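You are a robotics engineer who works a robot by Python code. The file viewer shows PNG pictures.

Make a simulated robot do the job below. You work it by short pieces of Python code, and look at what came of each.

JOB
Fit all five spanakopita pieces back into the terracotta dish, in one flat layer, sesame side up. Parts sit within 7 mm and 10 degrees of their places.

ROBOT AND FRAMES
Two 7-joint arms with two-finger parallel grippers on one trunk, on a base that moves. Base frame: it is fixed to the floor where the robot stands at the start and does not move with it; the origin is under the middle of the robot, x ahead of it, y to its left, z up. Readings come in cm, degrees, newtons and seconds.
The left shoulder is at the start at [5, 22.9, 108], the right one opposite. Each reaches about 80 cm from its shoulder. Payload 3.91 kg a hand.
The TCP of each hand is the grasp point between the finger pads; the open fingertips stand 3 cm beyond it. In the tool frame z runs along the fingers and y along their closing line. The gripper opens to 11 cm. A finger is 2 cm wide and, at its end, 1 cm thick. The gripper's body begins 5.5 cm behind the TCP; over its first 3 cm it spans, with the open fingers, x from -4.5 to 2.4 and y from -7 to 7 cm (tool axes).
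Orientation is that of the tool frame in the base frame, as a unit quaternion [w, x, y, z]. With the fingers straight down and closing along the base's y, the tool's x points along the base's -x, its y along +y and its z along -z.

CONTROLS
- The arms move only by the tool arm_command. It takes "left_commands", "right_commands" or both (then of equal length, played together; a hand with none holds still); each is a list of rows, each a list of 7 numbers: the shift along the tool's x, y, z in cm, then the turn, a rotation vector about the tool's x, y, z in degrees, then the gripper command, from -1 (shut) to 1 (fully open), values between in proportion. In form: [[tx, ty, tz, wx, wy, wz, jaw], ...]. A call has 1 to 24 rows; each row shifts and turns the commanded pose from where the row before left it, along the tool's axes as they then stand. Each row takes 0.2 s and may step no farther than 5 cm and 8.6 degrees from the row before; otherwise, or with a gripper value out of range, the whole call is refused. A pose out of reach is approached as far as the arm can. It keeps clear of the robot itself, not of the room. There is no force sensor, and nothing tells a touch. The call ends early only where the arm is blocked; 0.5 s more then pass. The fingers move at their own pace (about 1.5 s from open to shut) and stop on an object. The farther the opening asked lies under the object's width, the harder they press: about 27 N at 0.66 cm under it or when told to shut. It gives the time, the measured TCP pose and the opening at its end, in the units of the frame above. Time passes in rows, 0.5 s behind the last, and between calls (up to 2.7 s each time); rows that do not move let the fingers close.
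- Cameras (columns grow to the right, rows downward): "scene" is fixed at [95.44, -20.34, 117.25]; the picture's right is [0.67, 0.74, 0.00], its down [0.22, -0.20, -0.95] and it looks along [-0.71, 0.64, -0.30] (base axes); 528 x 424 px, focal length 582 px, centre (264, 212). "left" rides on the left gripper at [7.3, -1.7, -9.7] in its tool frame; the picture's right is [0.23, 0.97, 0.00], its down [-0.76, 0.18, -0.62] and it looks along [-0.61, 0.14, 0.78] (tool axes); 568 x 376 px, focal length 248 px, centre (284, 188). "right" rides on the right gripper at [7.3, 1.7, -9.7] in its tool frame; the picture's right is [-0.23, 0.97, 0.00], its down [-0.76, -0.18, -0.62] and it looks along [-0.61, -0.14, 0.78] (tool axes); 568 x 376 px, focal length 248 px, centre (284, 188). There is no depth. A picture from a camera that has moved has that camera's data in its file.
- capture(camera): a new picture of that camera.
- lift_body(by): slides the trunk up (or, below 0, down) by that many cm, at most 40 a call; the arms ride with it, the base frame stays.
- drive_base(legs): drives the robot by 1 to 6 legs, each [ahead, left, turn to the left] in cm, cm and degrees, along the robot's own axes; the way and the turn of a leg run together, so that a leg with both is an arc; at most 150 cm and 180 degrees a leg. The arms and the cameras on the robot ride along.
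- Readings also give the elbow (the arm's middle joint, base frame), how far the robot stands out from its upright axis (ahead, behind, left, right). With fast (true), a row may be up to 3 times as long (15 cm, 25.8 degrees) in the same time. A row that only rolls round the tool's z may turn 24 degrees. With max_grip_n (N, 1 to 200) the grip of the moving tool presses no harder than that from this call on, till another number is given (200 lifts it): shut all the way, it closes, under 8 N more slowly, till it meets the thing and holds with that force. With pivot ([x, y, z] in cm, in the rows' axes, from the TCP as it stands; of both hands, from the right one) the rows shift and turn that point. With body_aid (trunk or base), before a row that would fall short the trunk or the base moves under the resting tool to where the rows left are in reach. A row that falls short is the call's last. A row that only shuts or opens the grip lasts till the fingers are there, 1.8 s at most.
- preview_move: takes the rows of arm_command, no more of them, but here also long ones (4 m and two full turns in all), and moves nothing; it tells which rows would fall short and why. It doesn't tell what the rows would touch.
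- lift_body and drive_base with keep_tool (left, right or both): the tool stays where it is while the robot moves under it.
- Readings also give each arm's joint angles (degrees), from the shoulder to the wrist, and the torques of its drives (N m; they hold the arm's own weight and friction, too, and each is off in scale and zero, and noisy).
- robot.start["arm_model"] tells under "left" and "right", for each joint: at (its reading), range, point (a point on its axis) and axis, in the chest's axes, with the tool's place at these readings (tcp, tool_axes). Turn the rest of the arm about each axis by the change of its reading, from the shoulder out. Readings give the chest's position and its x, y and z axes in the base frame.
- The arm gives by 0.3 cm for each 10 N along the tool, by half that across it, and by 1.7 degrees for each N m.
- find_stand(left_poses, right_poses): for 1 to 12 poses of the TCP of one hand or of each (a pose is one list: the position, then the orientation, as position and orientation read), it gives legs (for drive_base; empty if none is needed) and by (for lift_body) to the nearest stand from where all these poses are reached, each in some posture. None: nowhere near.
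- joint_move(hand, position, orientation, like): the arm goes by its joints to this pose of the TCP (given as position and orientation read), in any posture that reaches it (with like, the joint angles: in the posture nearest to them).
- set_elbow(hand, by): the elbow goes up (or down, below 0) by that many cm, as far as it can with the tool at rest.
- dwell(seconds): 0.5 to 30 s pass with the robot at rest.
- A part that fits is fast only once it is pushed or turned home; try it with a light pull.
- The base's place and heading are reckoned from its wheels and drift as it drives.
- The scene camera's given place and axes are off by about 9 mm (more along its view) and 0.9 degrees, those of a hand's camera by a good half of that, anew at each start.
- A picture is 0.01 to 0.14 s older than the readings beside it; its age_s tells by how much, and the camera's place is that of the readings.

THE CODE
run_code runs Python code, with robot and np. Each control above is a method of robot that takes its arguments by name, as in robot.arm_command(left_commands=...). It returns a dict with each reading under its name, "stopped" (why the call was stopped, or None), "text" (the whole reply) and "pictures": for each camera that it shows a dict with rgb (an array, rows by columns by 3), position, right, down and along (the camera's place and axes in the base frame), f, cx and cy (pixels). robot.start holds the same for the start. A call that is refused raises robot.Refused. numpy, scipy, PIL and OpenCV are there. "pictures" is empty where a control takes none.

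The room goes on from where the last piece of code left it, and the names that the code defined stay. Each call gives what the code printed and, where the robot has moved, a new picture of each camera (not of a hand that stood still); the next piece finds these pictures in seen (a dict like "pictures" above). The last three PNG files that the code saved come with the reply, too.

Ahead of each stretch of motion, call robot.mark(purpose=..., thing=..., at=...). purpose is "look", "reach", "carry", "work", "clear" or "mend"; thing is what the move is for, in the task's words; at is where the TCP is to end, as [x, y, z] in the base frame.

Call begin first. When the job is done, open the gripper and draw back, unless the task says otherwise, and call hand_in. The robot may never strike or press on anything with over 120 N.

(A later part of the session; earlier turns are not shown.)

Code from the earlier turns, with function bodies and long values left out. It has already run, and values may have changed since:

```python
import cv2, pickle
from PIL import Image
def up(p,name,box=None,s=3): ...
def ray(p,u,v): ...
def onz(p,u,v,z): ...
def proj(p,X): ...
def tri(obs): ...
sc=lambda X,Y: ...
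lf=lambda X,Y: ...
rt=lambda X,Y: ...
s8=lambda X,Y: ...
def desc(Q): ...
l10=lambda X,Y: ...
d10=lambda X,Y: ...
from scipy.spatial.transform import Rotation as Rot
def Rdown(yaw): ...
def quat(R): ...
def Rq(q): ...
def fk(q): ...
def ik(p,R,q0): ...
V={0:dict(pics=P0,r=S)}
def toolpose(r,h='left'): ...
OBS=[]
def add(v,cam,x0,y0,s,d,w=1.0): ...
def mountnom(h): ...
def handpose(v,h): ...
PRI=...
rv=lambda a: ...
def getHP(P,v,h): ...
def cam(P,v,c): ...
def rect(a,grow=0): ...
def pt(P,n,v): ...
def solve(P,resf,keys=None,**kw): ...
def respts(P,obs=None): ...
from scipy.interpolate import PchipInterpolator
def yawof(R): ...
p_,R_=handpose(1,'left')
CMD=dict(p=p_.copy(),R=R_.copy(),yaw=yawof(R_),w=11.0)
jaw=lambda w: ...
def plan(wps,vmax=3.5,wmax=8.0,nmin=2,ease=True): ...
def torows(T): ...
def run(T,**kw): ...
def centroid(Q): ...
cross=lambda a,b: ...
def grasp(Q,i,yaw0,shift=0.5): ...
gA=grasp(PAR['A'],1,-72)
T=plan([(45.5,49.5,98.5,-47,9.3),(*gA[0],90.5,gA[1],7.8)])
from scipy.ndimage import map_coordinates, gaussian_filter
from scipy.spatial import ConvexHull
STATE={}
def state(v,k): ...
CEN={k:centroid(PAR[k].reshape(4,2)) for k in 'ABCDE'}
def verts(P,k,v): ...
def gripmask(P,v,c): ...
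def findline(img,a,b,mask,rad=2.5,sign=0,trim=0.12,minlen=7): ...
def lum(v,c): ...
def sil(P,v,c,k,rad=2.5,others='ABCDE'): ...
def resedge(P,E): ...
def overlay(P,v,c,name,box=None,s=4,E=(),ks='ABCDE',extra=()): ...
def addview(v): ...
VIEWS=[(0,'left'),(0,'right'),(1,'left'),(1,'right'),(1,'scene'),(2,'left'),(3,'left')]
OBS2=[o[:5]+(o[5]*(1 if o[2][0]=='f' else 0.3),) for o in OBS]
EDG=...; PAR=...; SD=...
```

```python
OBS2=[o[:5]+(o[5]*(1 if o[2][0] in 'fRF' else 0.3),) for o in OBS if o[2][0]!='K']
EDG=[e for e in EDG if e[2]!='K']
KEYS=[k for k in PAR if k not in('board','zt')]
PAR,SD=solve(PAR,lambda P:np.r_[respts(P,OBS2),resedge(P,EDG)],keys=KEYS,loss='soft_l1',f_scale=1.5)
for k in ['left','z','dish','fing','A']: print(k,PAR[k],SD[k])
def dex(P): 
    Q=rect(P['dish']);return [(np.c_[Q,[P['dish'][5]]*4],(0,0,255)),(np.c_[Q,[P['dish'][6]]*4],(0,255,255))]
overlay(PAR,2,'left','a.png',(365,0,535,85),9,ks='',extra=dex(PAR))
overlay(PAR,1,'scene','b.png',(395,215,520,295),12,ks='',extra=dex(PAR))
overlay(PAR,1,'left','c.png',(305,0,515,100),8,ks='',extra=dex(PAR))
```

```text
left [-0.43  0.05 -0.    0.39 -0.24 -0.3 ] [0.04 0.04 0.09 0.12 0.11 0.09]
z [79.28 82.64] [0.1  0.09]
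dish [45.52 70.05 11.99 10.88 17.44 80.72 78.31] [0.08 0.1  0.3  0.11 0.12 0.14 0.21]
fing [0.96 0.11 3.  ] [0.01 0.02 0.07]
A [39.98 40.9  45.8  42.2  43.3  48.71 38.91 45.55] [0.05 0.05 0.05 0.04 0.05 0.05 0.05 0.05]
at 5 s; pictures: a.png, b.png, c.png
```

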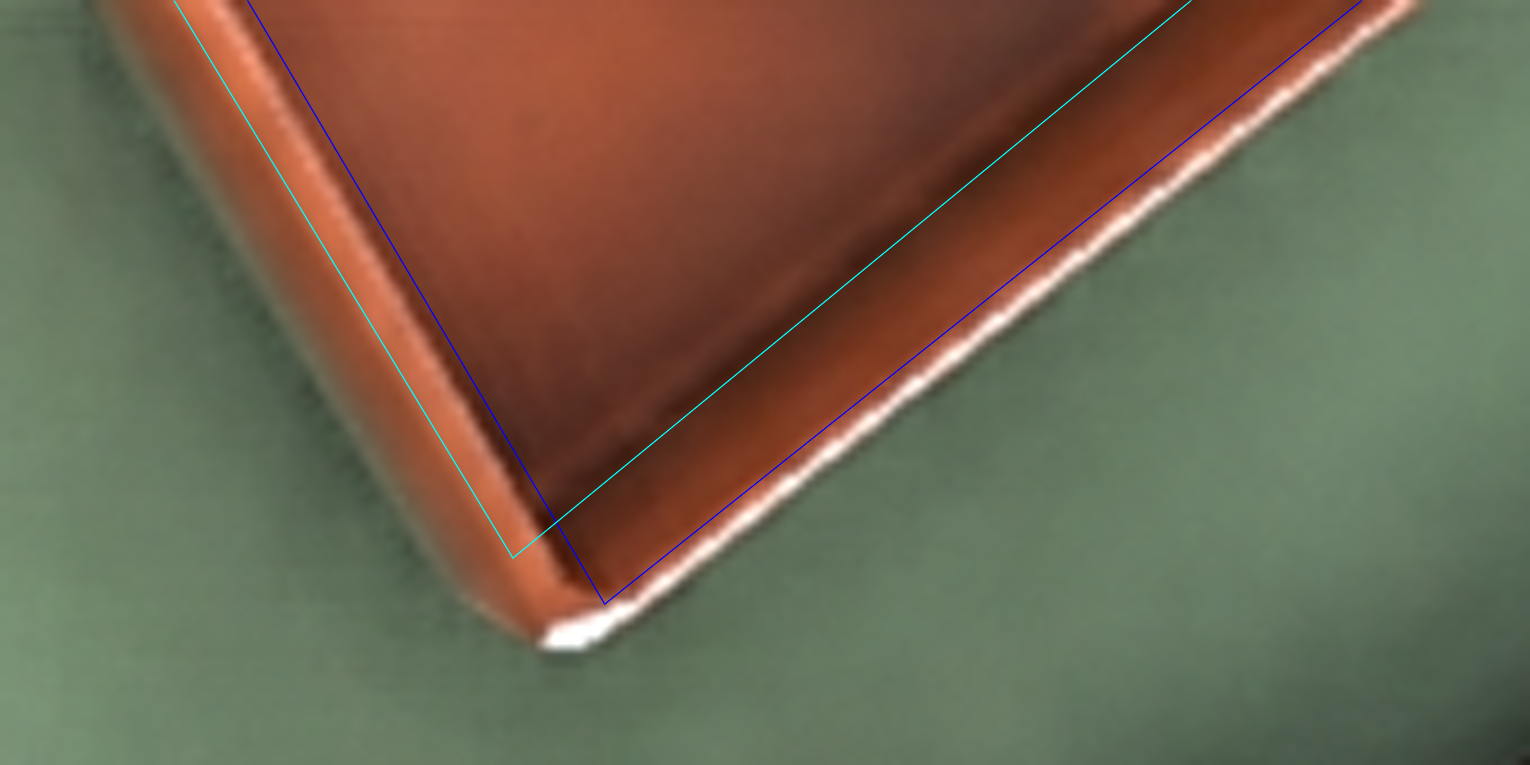

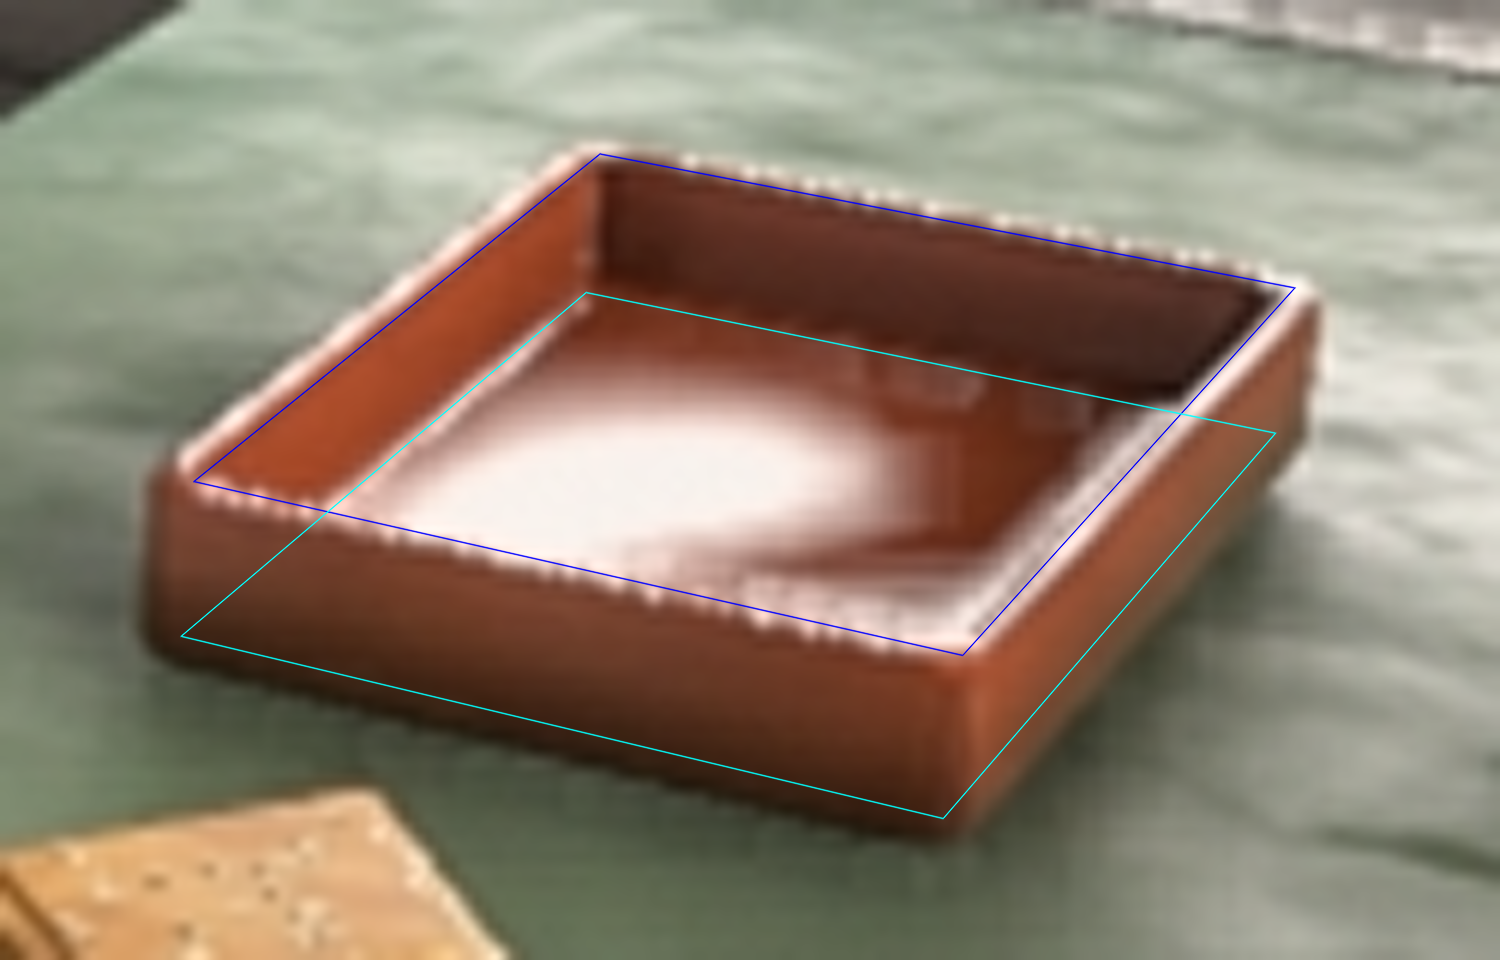

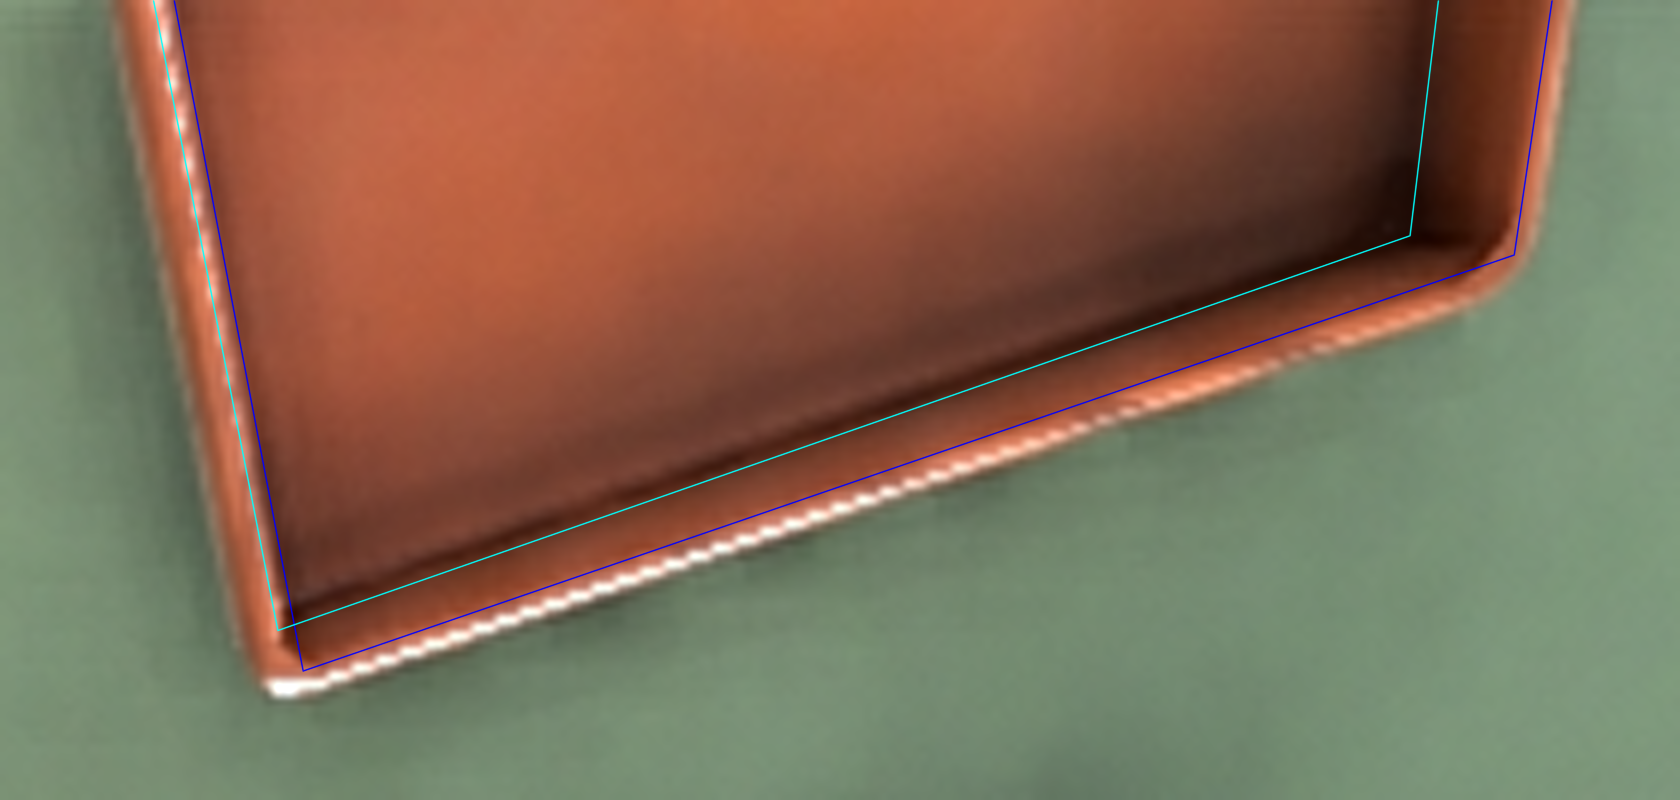

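```python
def resync(vs):
    d=np.mean([handpose(v,'left')[0]-V[v]['cmd'][:3] for v in vs],0);CMD['p']=CMD['p']+d
    for v in V:
        if 'cmd' in V[v]: V[v]['cmd'][:3]+=d
    print('resync',d)
resync([2,3])
gA=grasp(PAR['A'],1,-72);print(gA)
T=plan([(*gA[0],84.8,gA[1],7.4)],vmax=2.2)
T=np.r_[T,[np.r_[T[-1][:4],0]]]
r=run(T,max_grip_n=9)
up(V[4]['pics']['left'],'a.png',(170,40,420,250),6)
up(V[4]['pics']['scene'],'b.png',(300,215,420,320),10)
```

```text
resync [-0.14 -0.13 -0.09]
(array([41.89, 44.78]), np.float64(-73.00110119317581), np.float64(5.600392793398289), [np.float64(3.6186968227340643), np.float64(1.6144521084811887)])
view 4 rows 5 stopped None pos [42.51 44.89 85.83] err [0.62 0.11 1.03] rot err [ 0.11 -2.36  0.25] w 4.39
  joints [18.9, 95.9, -28.8, 135.6, 84.7, -78.2, -8.4] elbow [26.86, 70.46, 110.69] chest [2.72, 22.16, 107.89] tq [-3.56, 4.37, -2.25, 3.07, 2.3, -0.55, 0.03]
Traceback (most recent call last):
  File "code14", line 13, in <module>
    up(V[4]['pics']['scene'],'b.png',(300,215,420,320),10)
       ~~~~~~~~~~~~^^^^^^^^^
KeyError: 'scene'
at 12 s; pictures: scene, left, a.png
```

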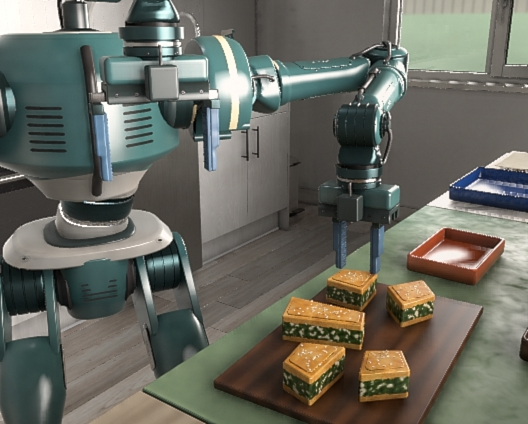

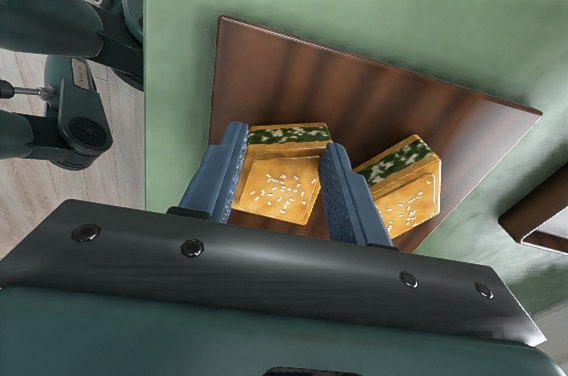

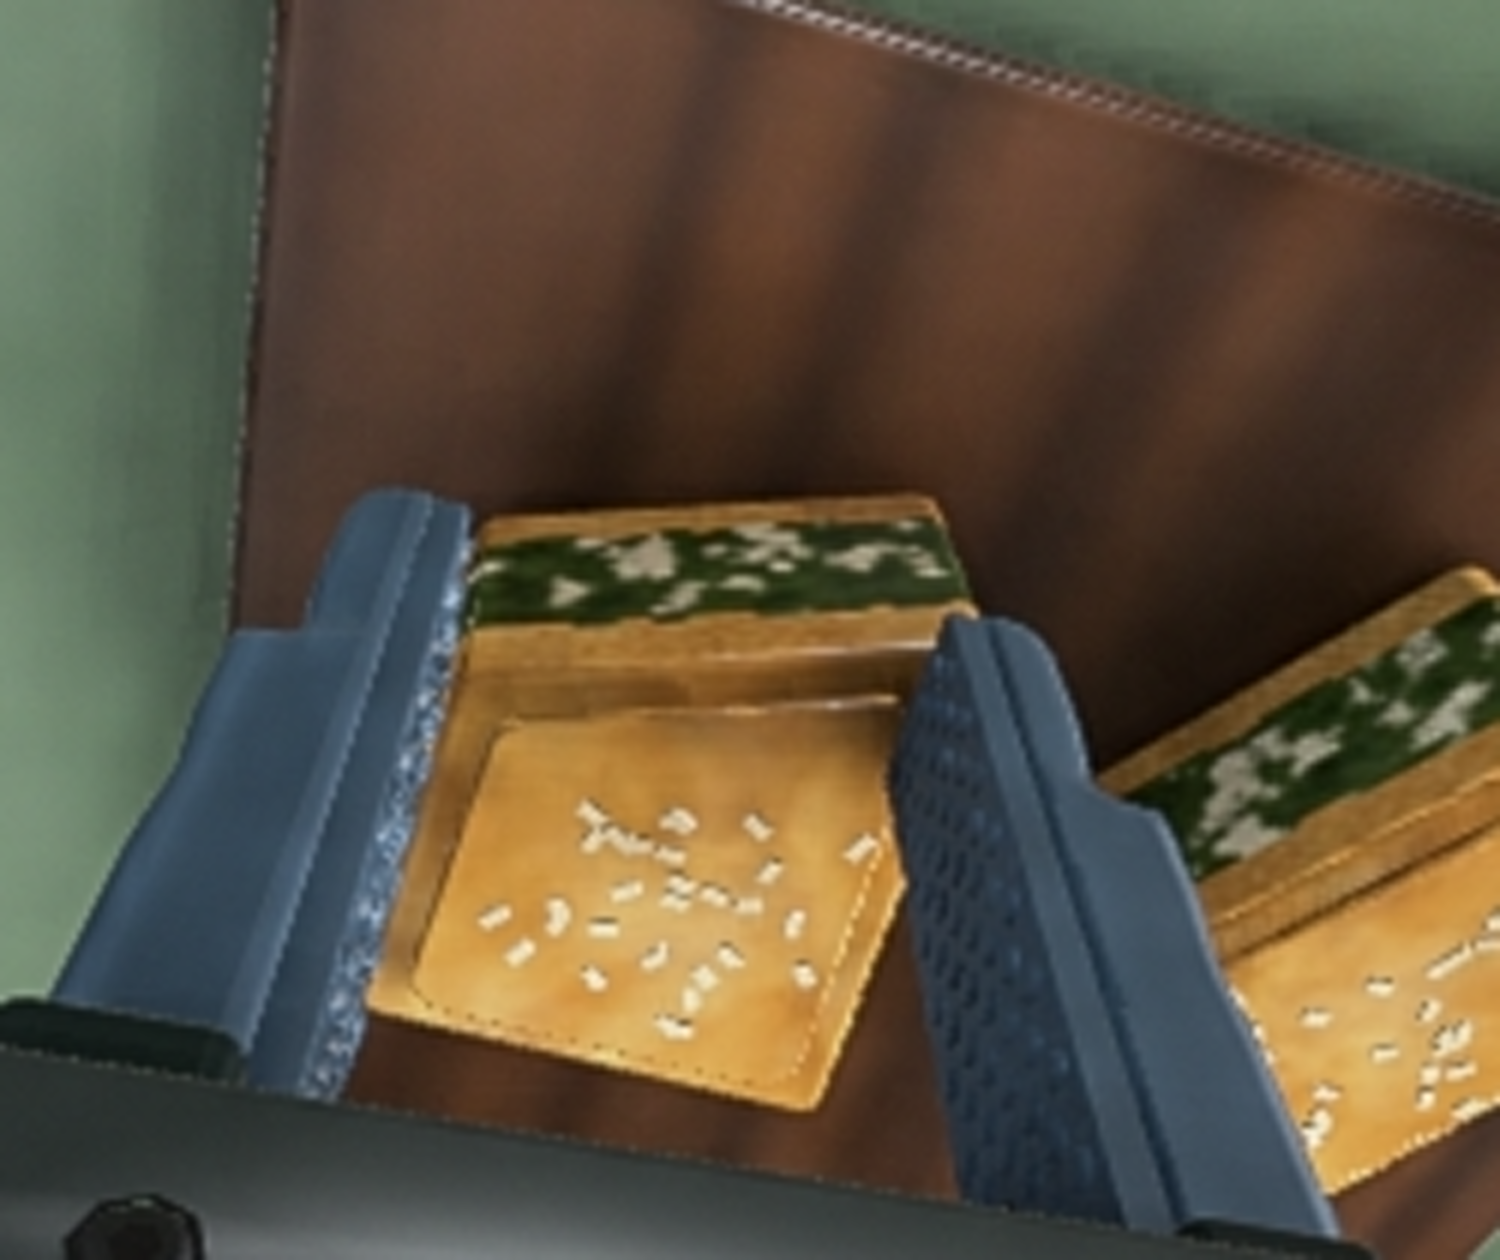

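```python
def run(T,**kw):
    T=np.array(T,float)
    r=robot.arm_command(left_commands=torows(T),**kw)
    q=T[-1];CMD.update(p=q[:3].copy(),R=Rdown(q[3]),yaw=q[3],w=q[4])
    v=max(V)+1;pics={}
    for c in('left','scene'): pics[c]=robot.capture(camera=c)['pictures'][c]
    V[v]=dict(pics=pics,r=r,cmd=q.copy());addview(v)
    p,R=handpose(v,'left')
    print('view',v,'rows',len(T),'stopped',r['stopped'],'pos',p,'err',p-q[:3],'rot err',np.degrees(Rot.from_matrix(R@Rdown(q[3]).T).as_rotvec()),'w',r['left_grip_width'])
    print('  joints',r['left_joint angles'],'elbow',r['left_elbow'],'chest',r['chest position'],'tq',r['left_joint torques'])
    return r
robot.mark(purpose="mend",thing="spanakopita piece (large corner piece)",at=[41.9,44.8,86.7])
x,y=gA[0];yw=gA[1]
r=run([(x,y,86.0,yw,4.4),(x,y,86.7,yw,4.4),(x,y,86.7,yw,7.8)])
overlay(PAR,5,'left','a.png',(170,0,560,250),4,ks='ABCDE')
overlay(PAR,5,'scene','b.png',(275,250,450,415),8)
```

```text
view 5 rows 3 stopped None pos [41.91 44.73 86.82] err [ 0.02 -0.05  0.12] rot err [ 0.02  0.23 -0.19] w 7.8
  joints [20.0, 95.6, -27.3, 135.3, 88.7, -81.4, -9.6] elbow [27.14, 70.65, 110.21] chest [2.68, 22.09, 107.87] tq [4.34, 7.96, 5.31, 0.15, -0.04, -0.04, 0.05]
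at 13 s; pictures: scene, left, a.png, b.png
```

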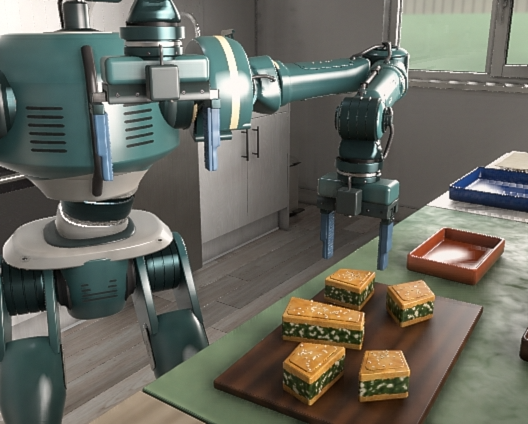

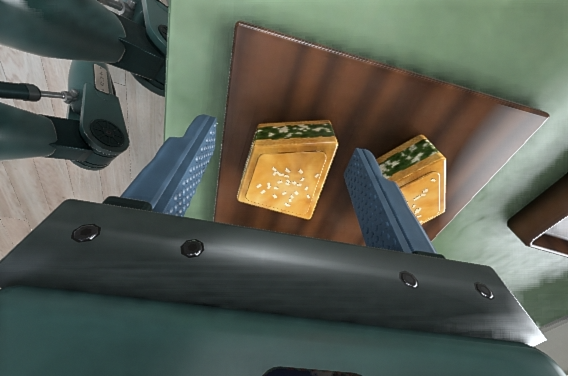

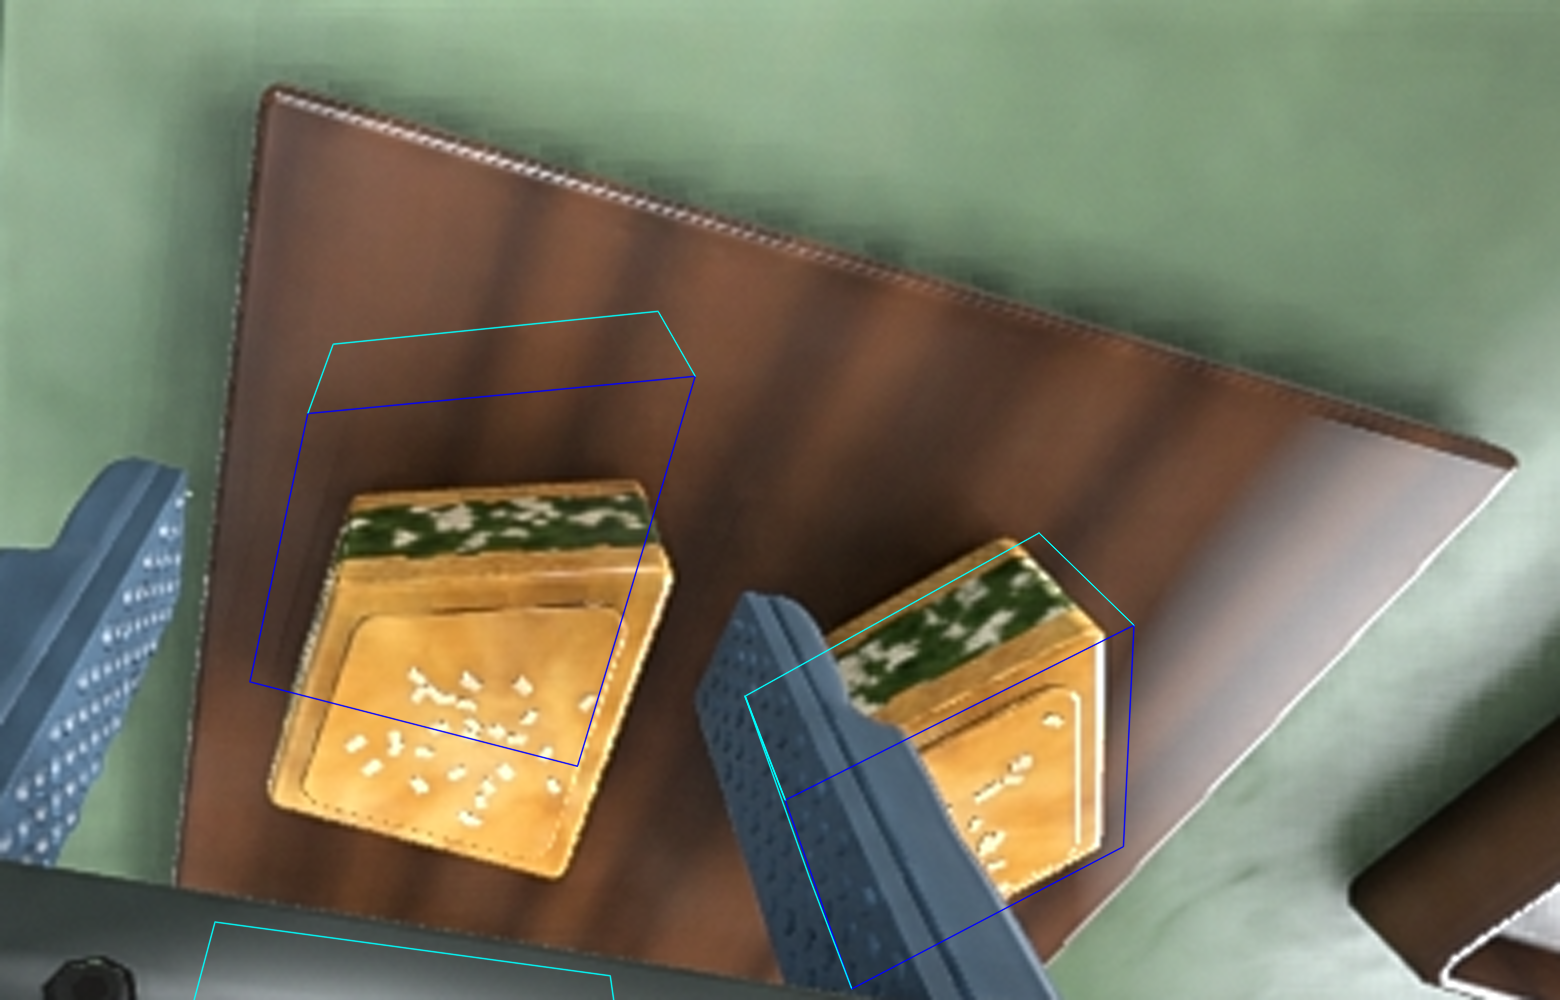

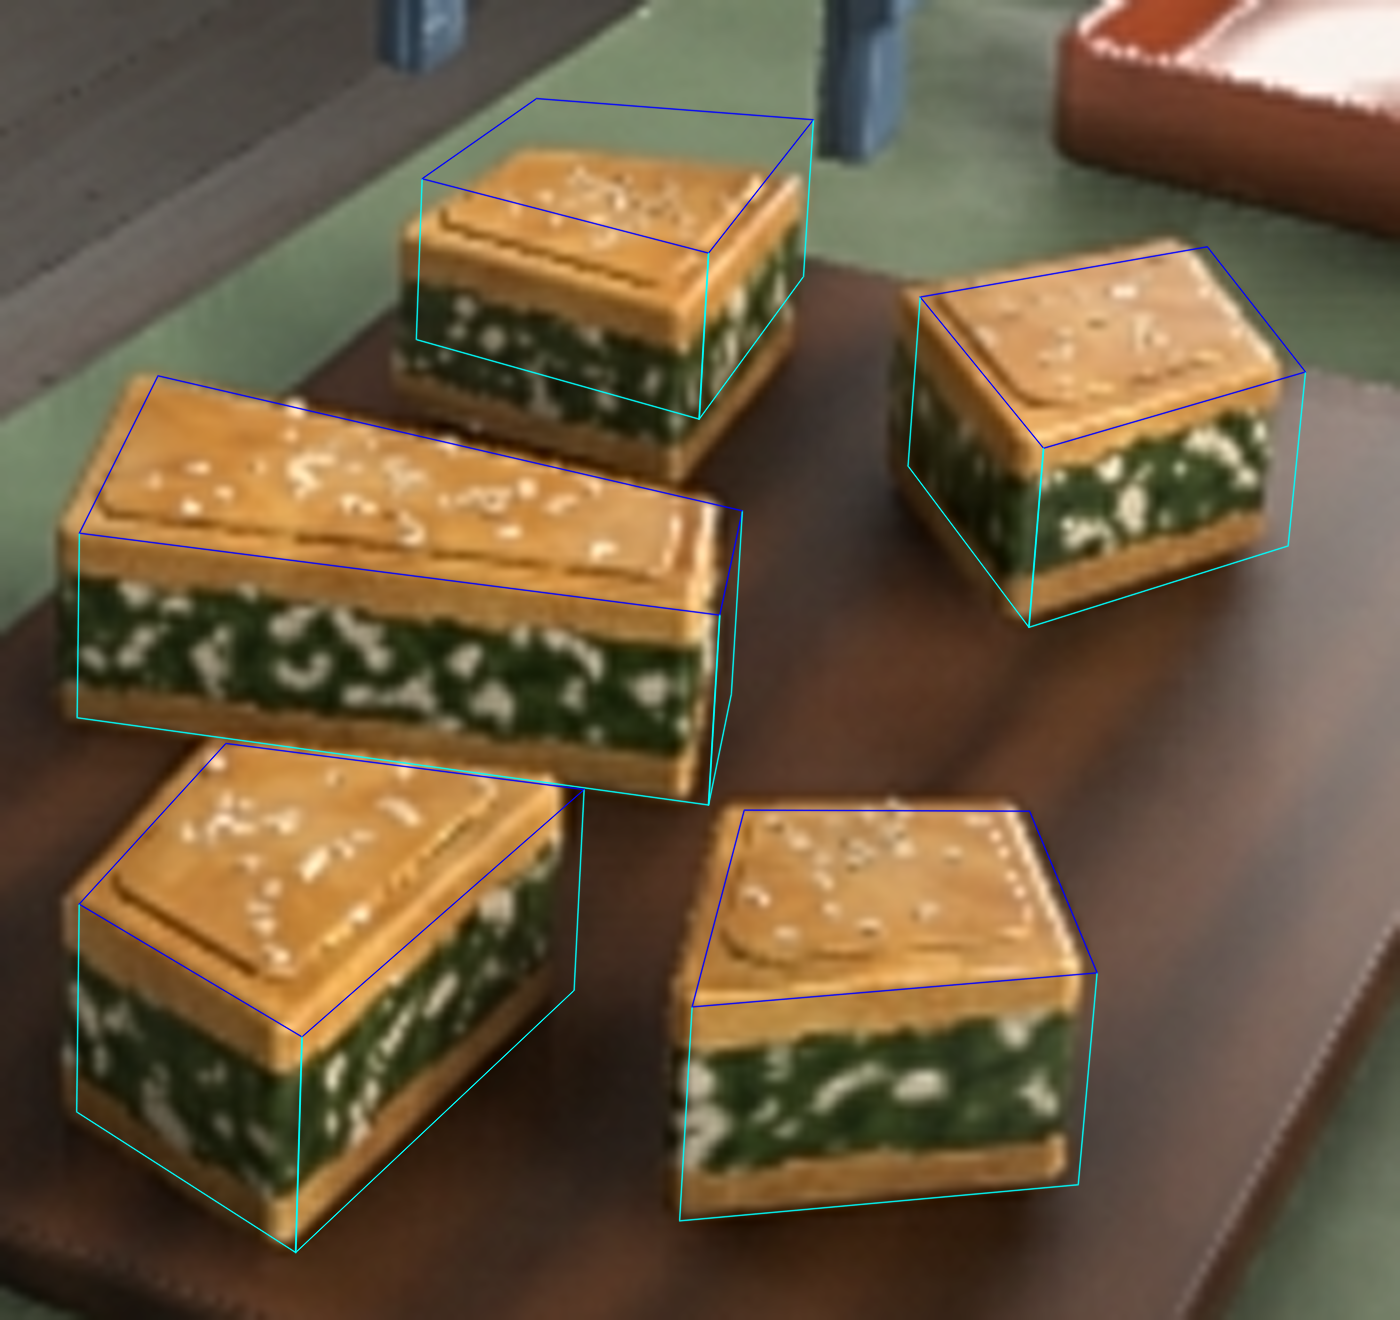

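```python
_verts0=verts
def verts(P,k,v):
    s=state(v,k) if k!='K' else 'board'
    if s!='board' and s[0]=='b':
        Q=P[k].reshape(4,2);h=P['z'][1]-P['z'][0];a=P[s]
        L=np.r_[np.c_[Q-CEN[k],[0]*4],np.c_[Q-CEN[k],[-h]*4]]
        return L@rv([0,0,a[2]]).T+[a[0],a[1],P['z'][1]]
    return _verts0(P,k,v)
for k in 'ABCDE':
    STATE[k]=[(4,'b1'+k)];PAR['b1'+k]=np.r_[CEN[k]+[-.35,-.05],0.];PRI['b1'+k]=(PAR['b1'+k].copy(),[3,3,10])
C5=cam(PAR,5,'left')
q=np.array([onz(C5,170+X/4,Y/4,PAR['z'][1])[:2] for X,Y in[(265,803),(563,883),(676,572),(335,575)]]);print(q,*desc(q))
def rigid(A,B):
    a,b=A-A.mean(0),B-B.mean(0);th=np.arctan2((a[:,0]*b[:,1]-a[:,1]*b[:,0]).sum(),(a*b).sum());R=rv([0,0,np.degrees(th)])[:2,:2]
    return np.r_[B.mean(0)-R@A.mean(0),np.degrees(th)]
PAR['b1A']=rigid(PAR['A'].reshape(4,2)-CEN['A'],q);print(PAR['b1A'],CEN['A'])
for it in range(3):
    E5=[e for v,c in [(5,'left'),(5,'scene')] for k in 'ABCDE' for e in sil(PAR,v,c,k,rad=3 if it==0 else 2)]
    PAR,_=solve(PAR,lambda P:resedge(P,E5),keys=['b1'+k for k in 'ABCDE'],loss='soft_l1')
for k in 'ABCDE': print(k,PAR['b1'+k]-np.r_[CEN[k],0])
print(resedge(PAR,E5))
overlay(PAR,5,'left','a.png',(190,80,470,250),6,E5)
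overlay(PAR,4,'left','b.png',(170,80,420,250),6,ks='A')
```

```text
[[41.28 38.52]
 [47.24 39.59]
 [44.92 46.19]
 [40.35 43.46]] L [6.05 7.   5.33 5.02] ang [ 90.6  80.9  78.4 110.2] area 33.4 dir [  10.2  109.3 -149.1  -79.2]
[43.78 41.9  -2.7 ] [42.33 44.31]
A [ 1.43 -2.4  -1.93]
B [-0.4  -0.19  0.71]
C [-0.31 -0.12  0.46]
D [-0.22 -0.1   0.26]
E [-0.24 -0.06 -0.15]
[-0.62 -0.59 -0.02 -0.13 -0.51 -0.22 -0.12  0.32  0.25  0.54 -1.31 -1.12 -0.34 -0.1   0.22 -0.45  1.41  1.89 -0.64 -0.92 -0.41 -0.25  0.56  0.61
  0.11 -0.09 -0.81 -0.62  0.87  0.8   0.69 -0.18  0.79  1.06  0.34  0.1   1.03  0.9  -0.64  0.41  0.77  0.47  0.68  0.33  0.48  0.03 -0.25  0.14
  0.72  0.08  0.12 -0.3 ]
at 13 s; pictures: a.png, b.png
```

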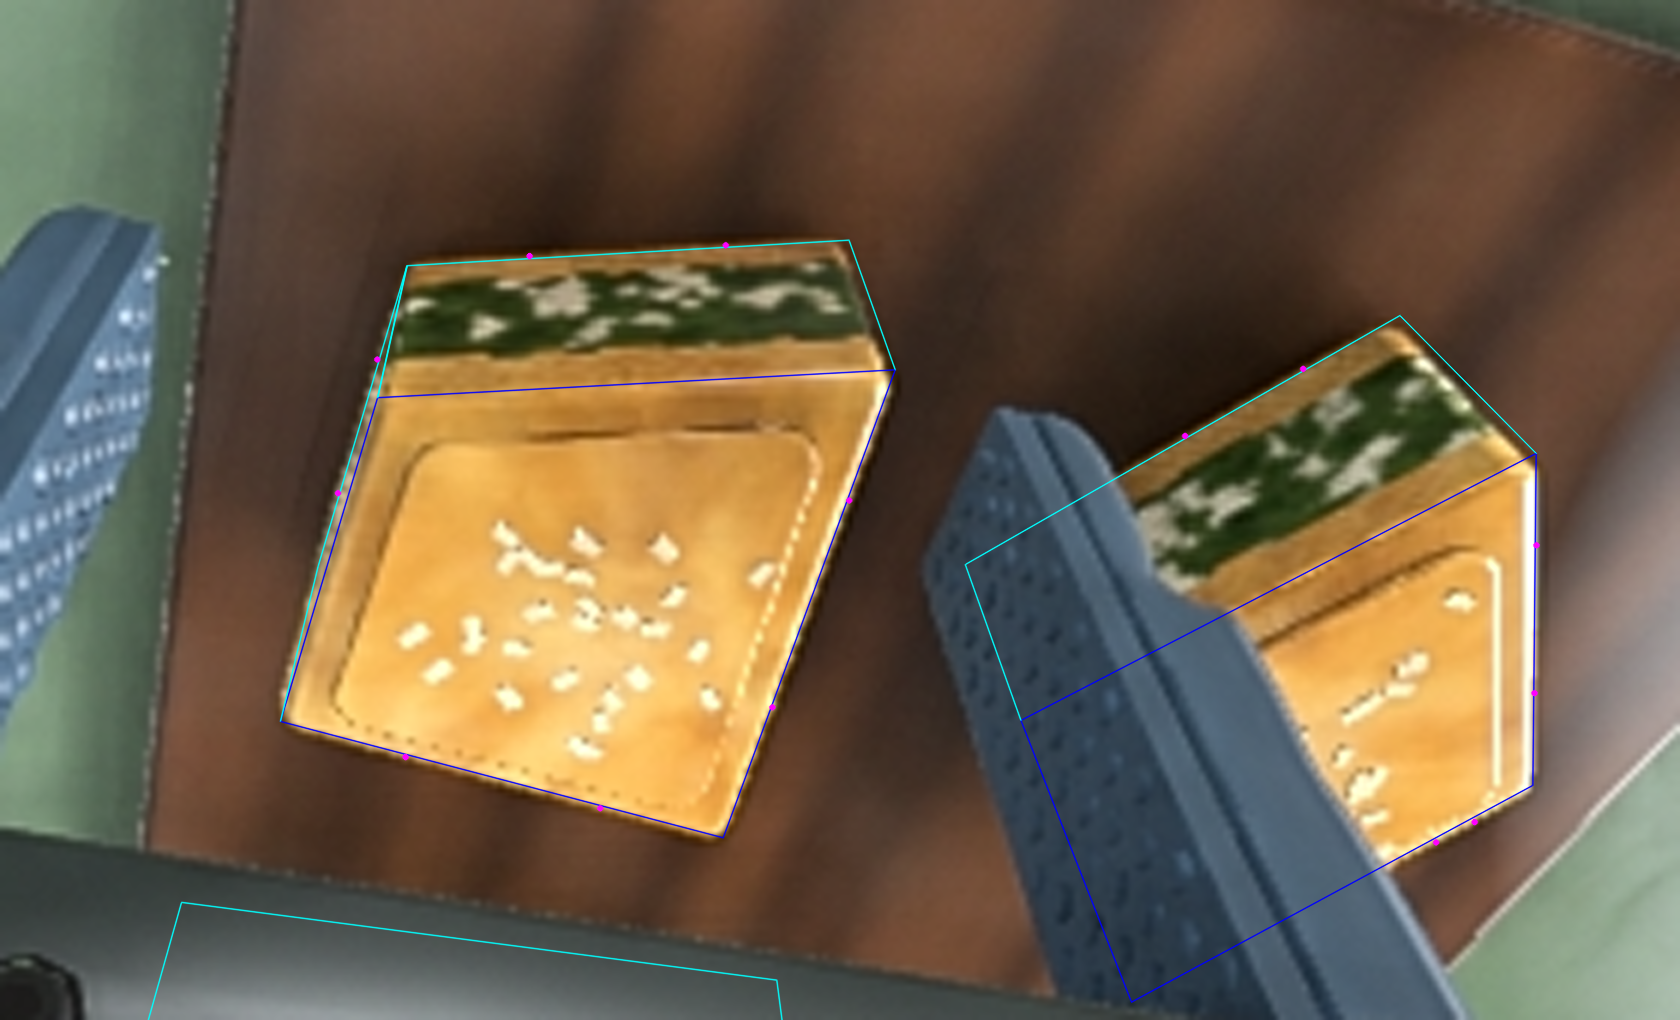

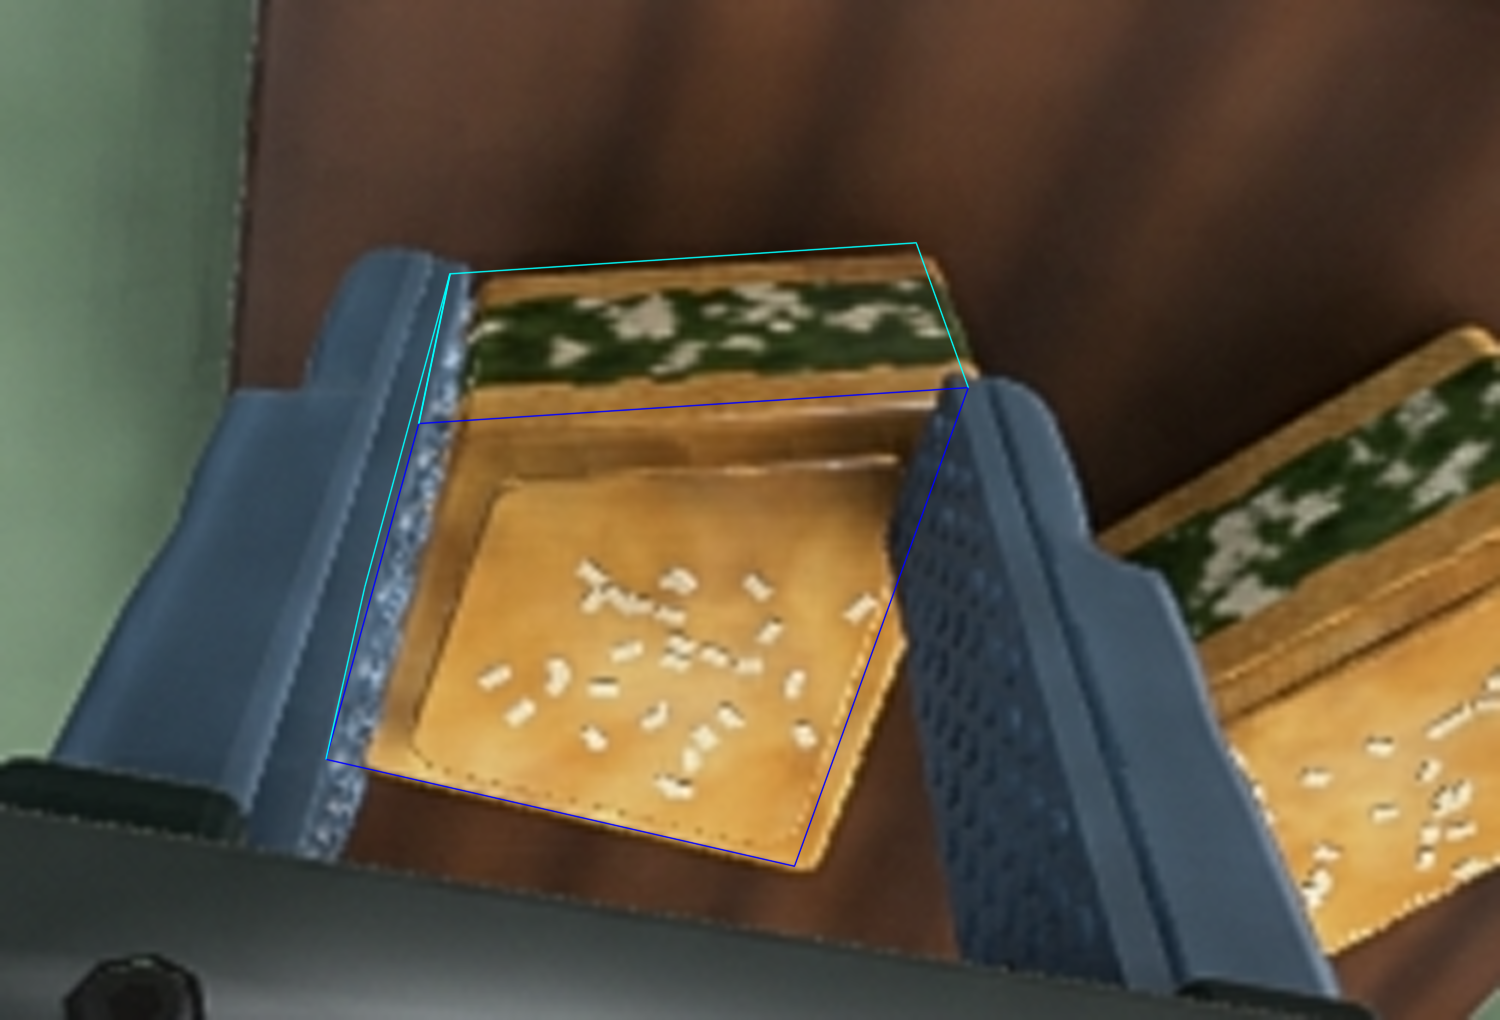

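```python
def cur(k,v=None): return verts(PAR,k,max(V) if v is None else v)
gA=grasp(cur('A')[:4,:2],1,-72,shift=0.4);print(gA)
robot.mark(purpose="mend",thing="spanakopita piece (large corner piece)",at=[float(gA[0][0]),float(gA[0][1]),84.7])
x,y=gA[0];yw=gA[1];a=CMD['p']
r=run([((a[0]+x)/2,(a[1]+y)/2,86.7,yw,7.4),(x,y,86.5,yw,7.4),(x,y,85.6,yw,7.4),(x,y,84.7,yw,7.4)])
overlay(PAR,6,'left','a.png',(170,60,450,250),6,ks='AB')
up(V[6]['pics']['scene'],'b.png',(300,225,420,320),10)
```

```text
(array([43.36, 42.3 ]), np.float64(-74.92865845391255), np.float64(5.614426327585082), [np.float64(3.518450949899024), np.float64(1.7146979813162417)])
view 6 rows 4 stopped None pos [43.43 42.3  84.7 ] err [ 0.08 -0.    0.  ] rot err [0.01 0.36 0.02] w 7.49
  joints [20.9, 80.1, -26.1, 132.0, 80.1, -92.8, -8.8] elbow [29.56, 69.09, 102.44] chest [2.68, 22.09, 107.87] tq [5.3, 8.02, 5.47, 1.42, -0.04, 0.03, 0.05]
at 15 s; pictures: scene, left, a.png, b.png
```

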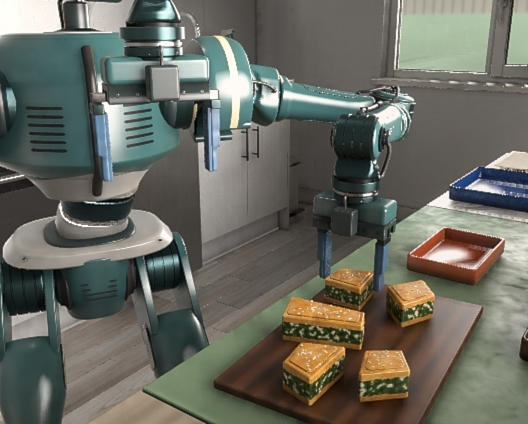

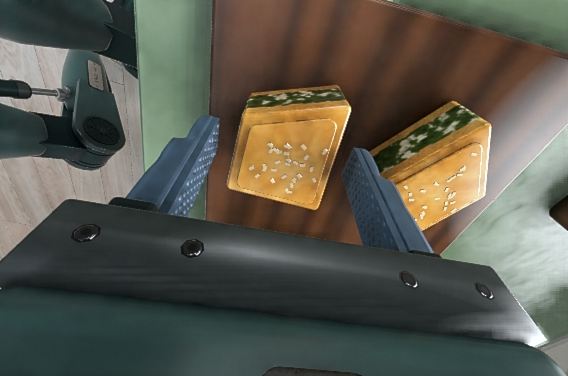

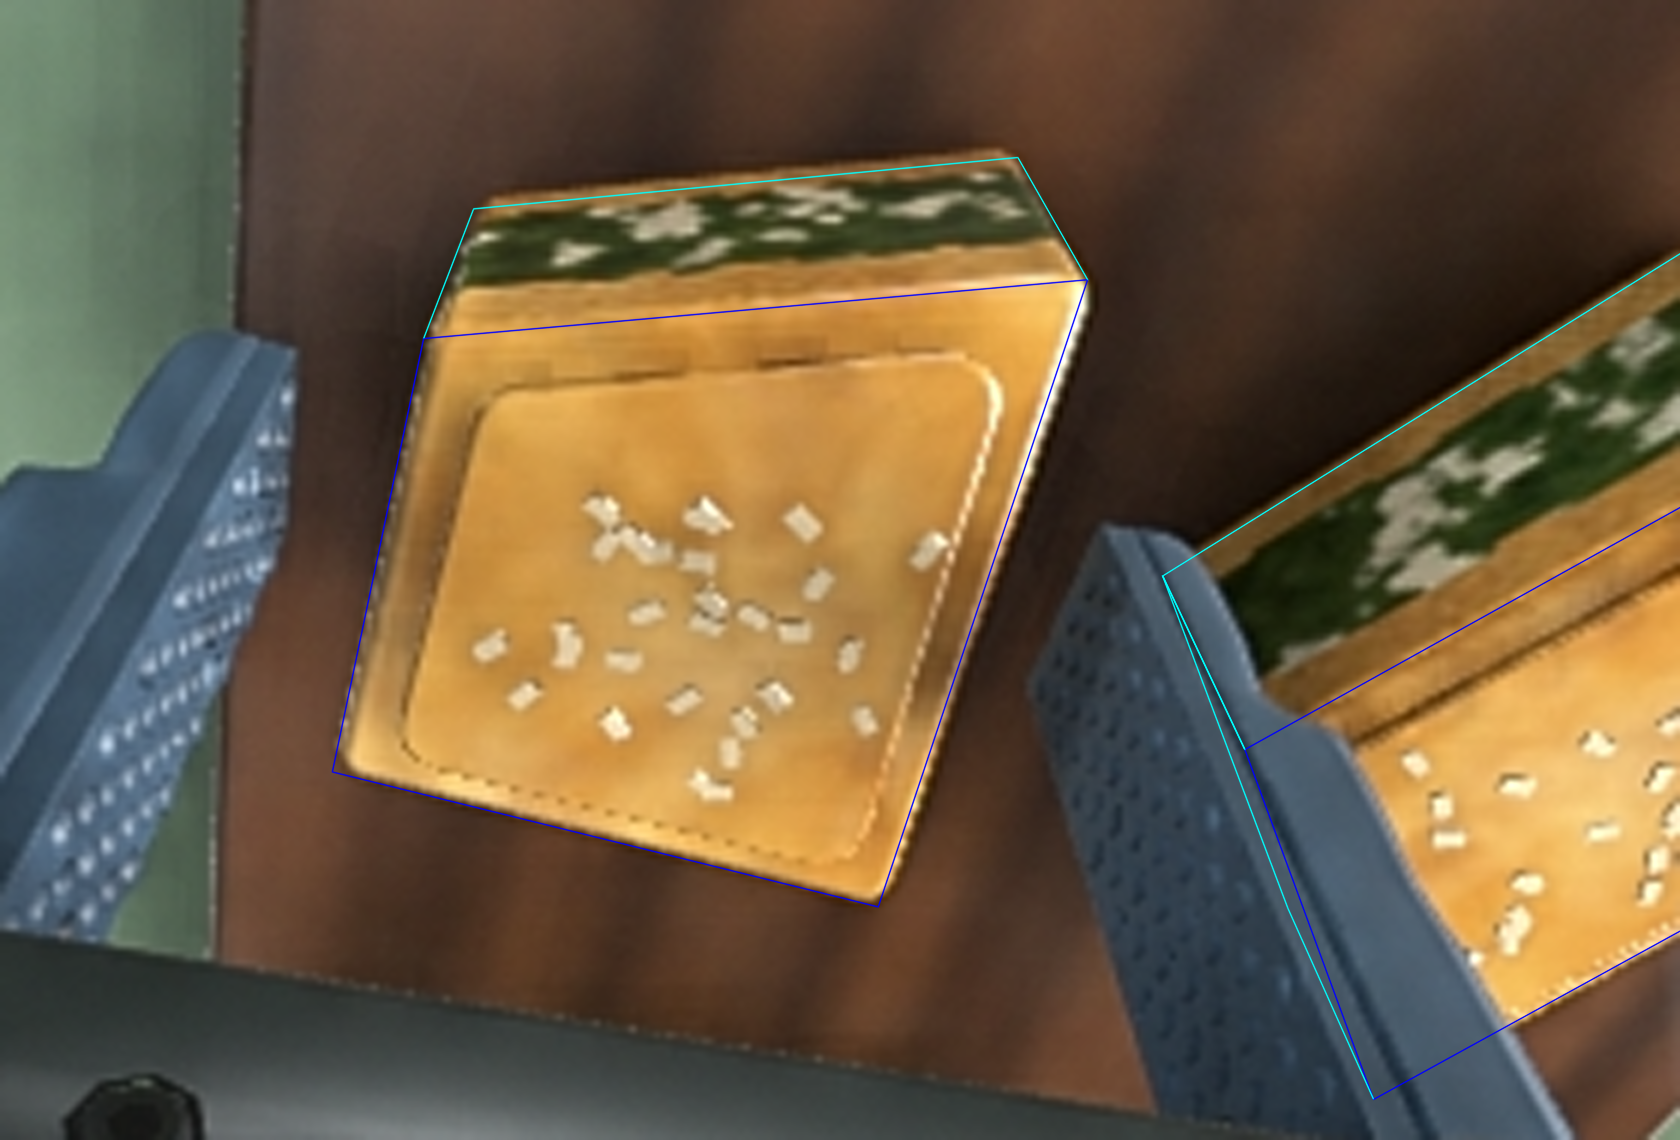

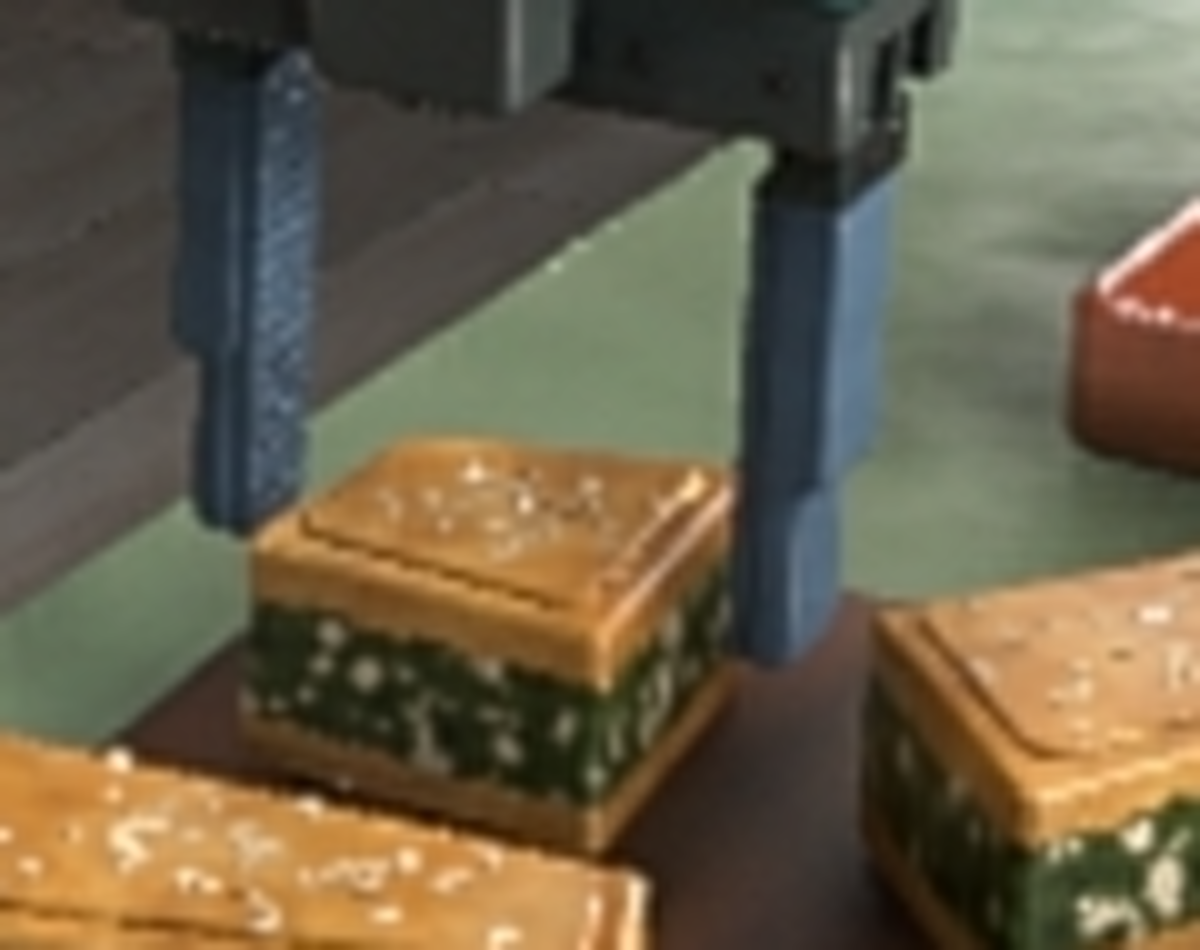

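```python
def here(w=None): return np.r_[CMD['p'],CMD['yaw'],CMD['w'] if w is None else w]
r=run([here(0)],max_grip_n=9)
print(r['clock'])
overlay(PAR,7,'left','a.png',(170,60,450,250),6,ks='A')
up(V[7]['pics']['scene'],'b.png',(300,225,420,320),10)
```

```text
view 7 rows 1 stopped None pos [43.42 42.3  84.73] err [ 0.07 -0.    0.03] rot err [0.   0.38 0.02] w 5.61
  joints [21.0, 80.1, -26.0, 132.0, 80.2, -92.9, -8.8] elbow [29.56, 69.09, 102.44] chest [2.68, 22.09, 107.87] tq [5.55, 7.72, 5.57, 1.08, -0.08, -0.02, 0.04]
16.3
at 16 s; pictures: scene, left, a.png, b.png
```

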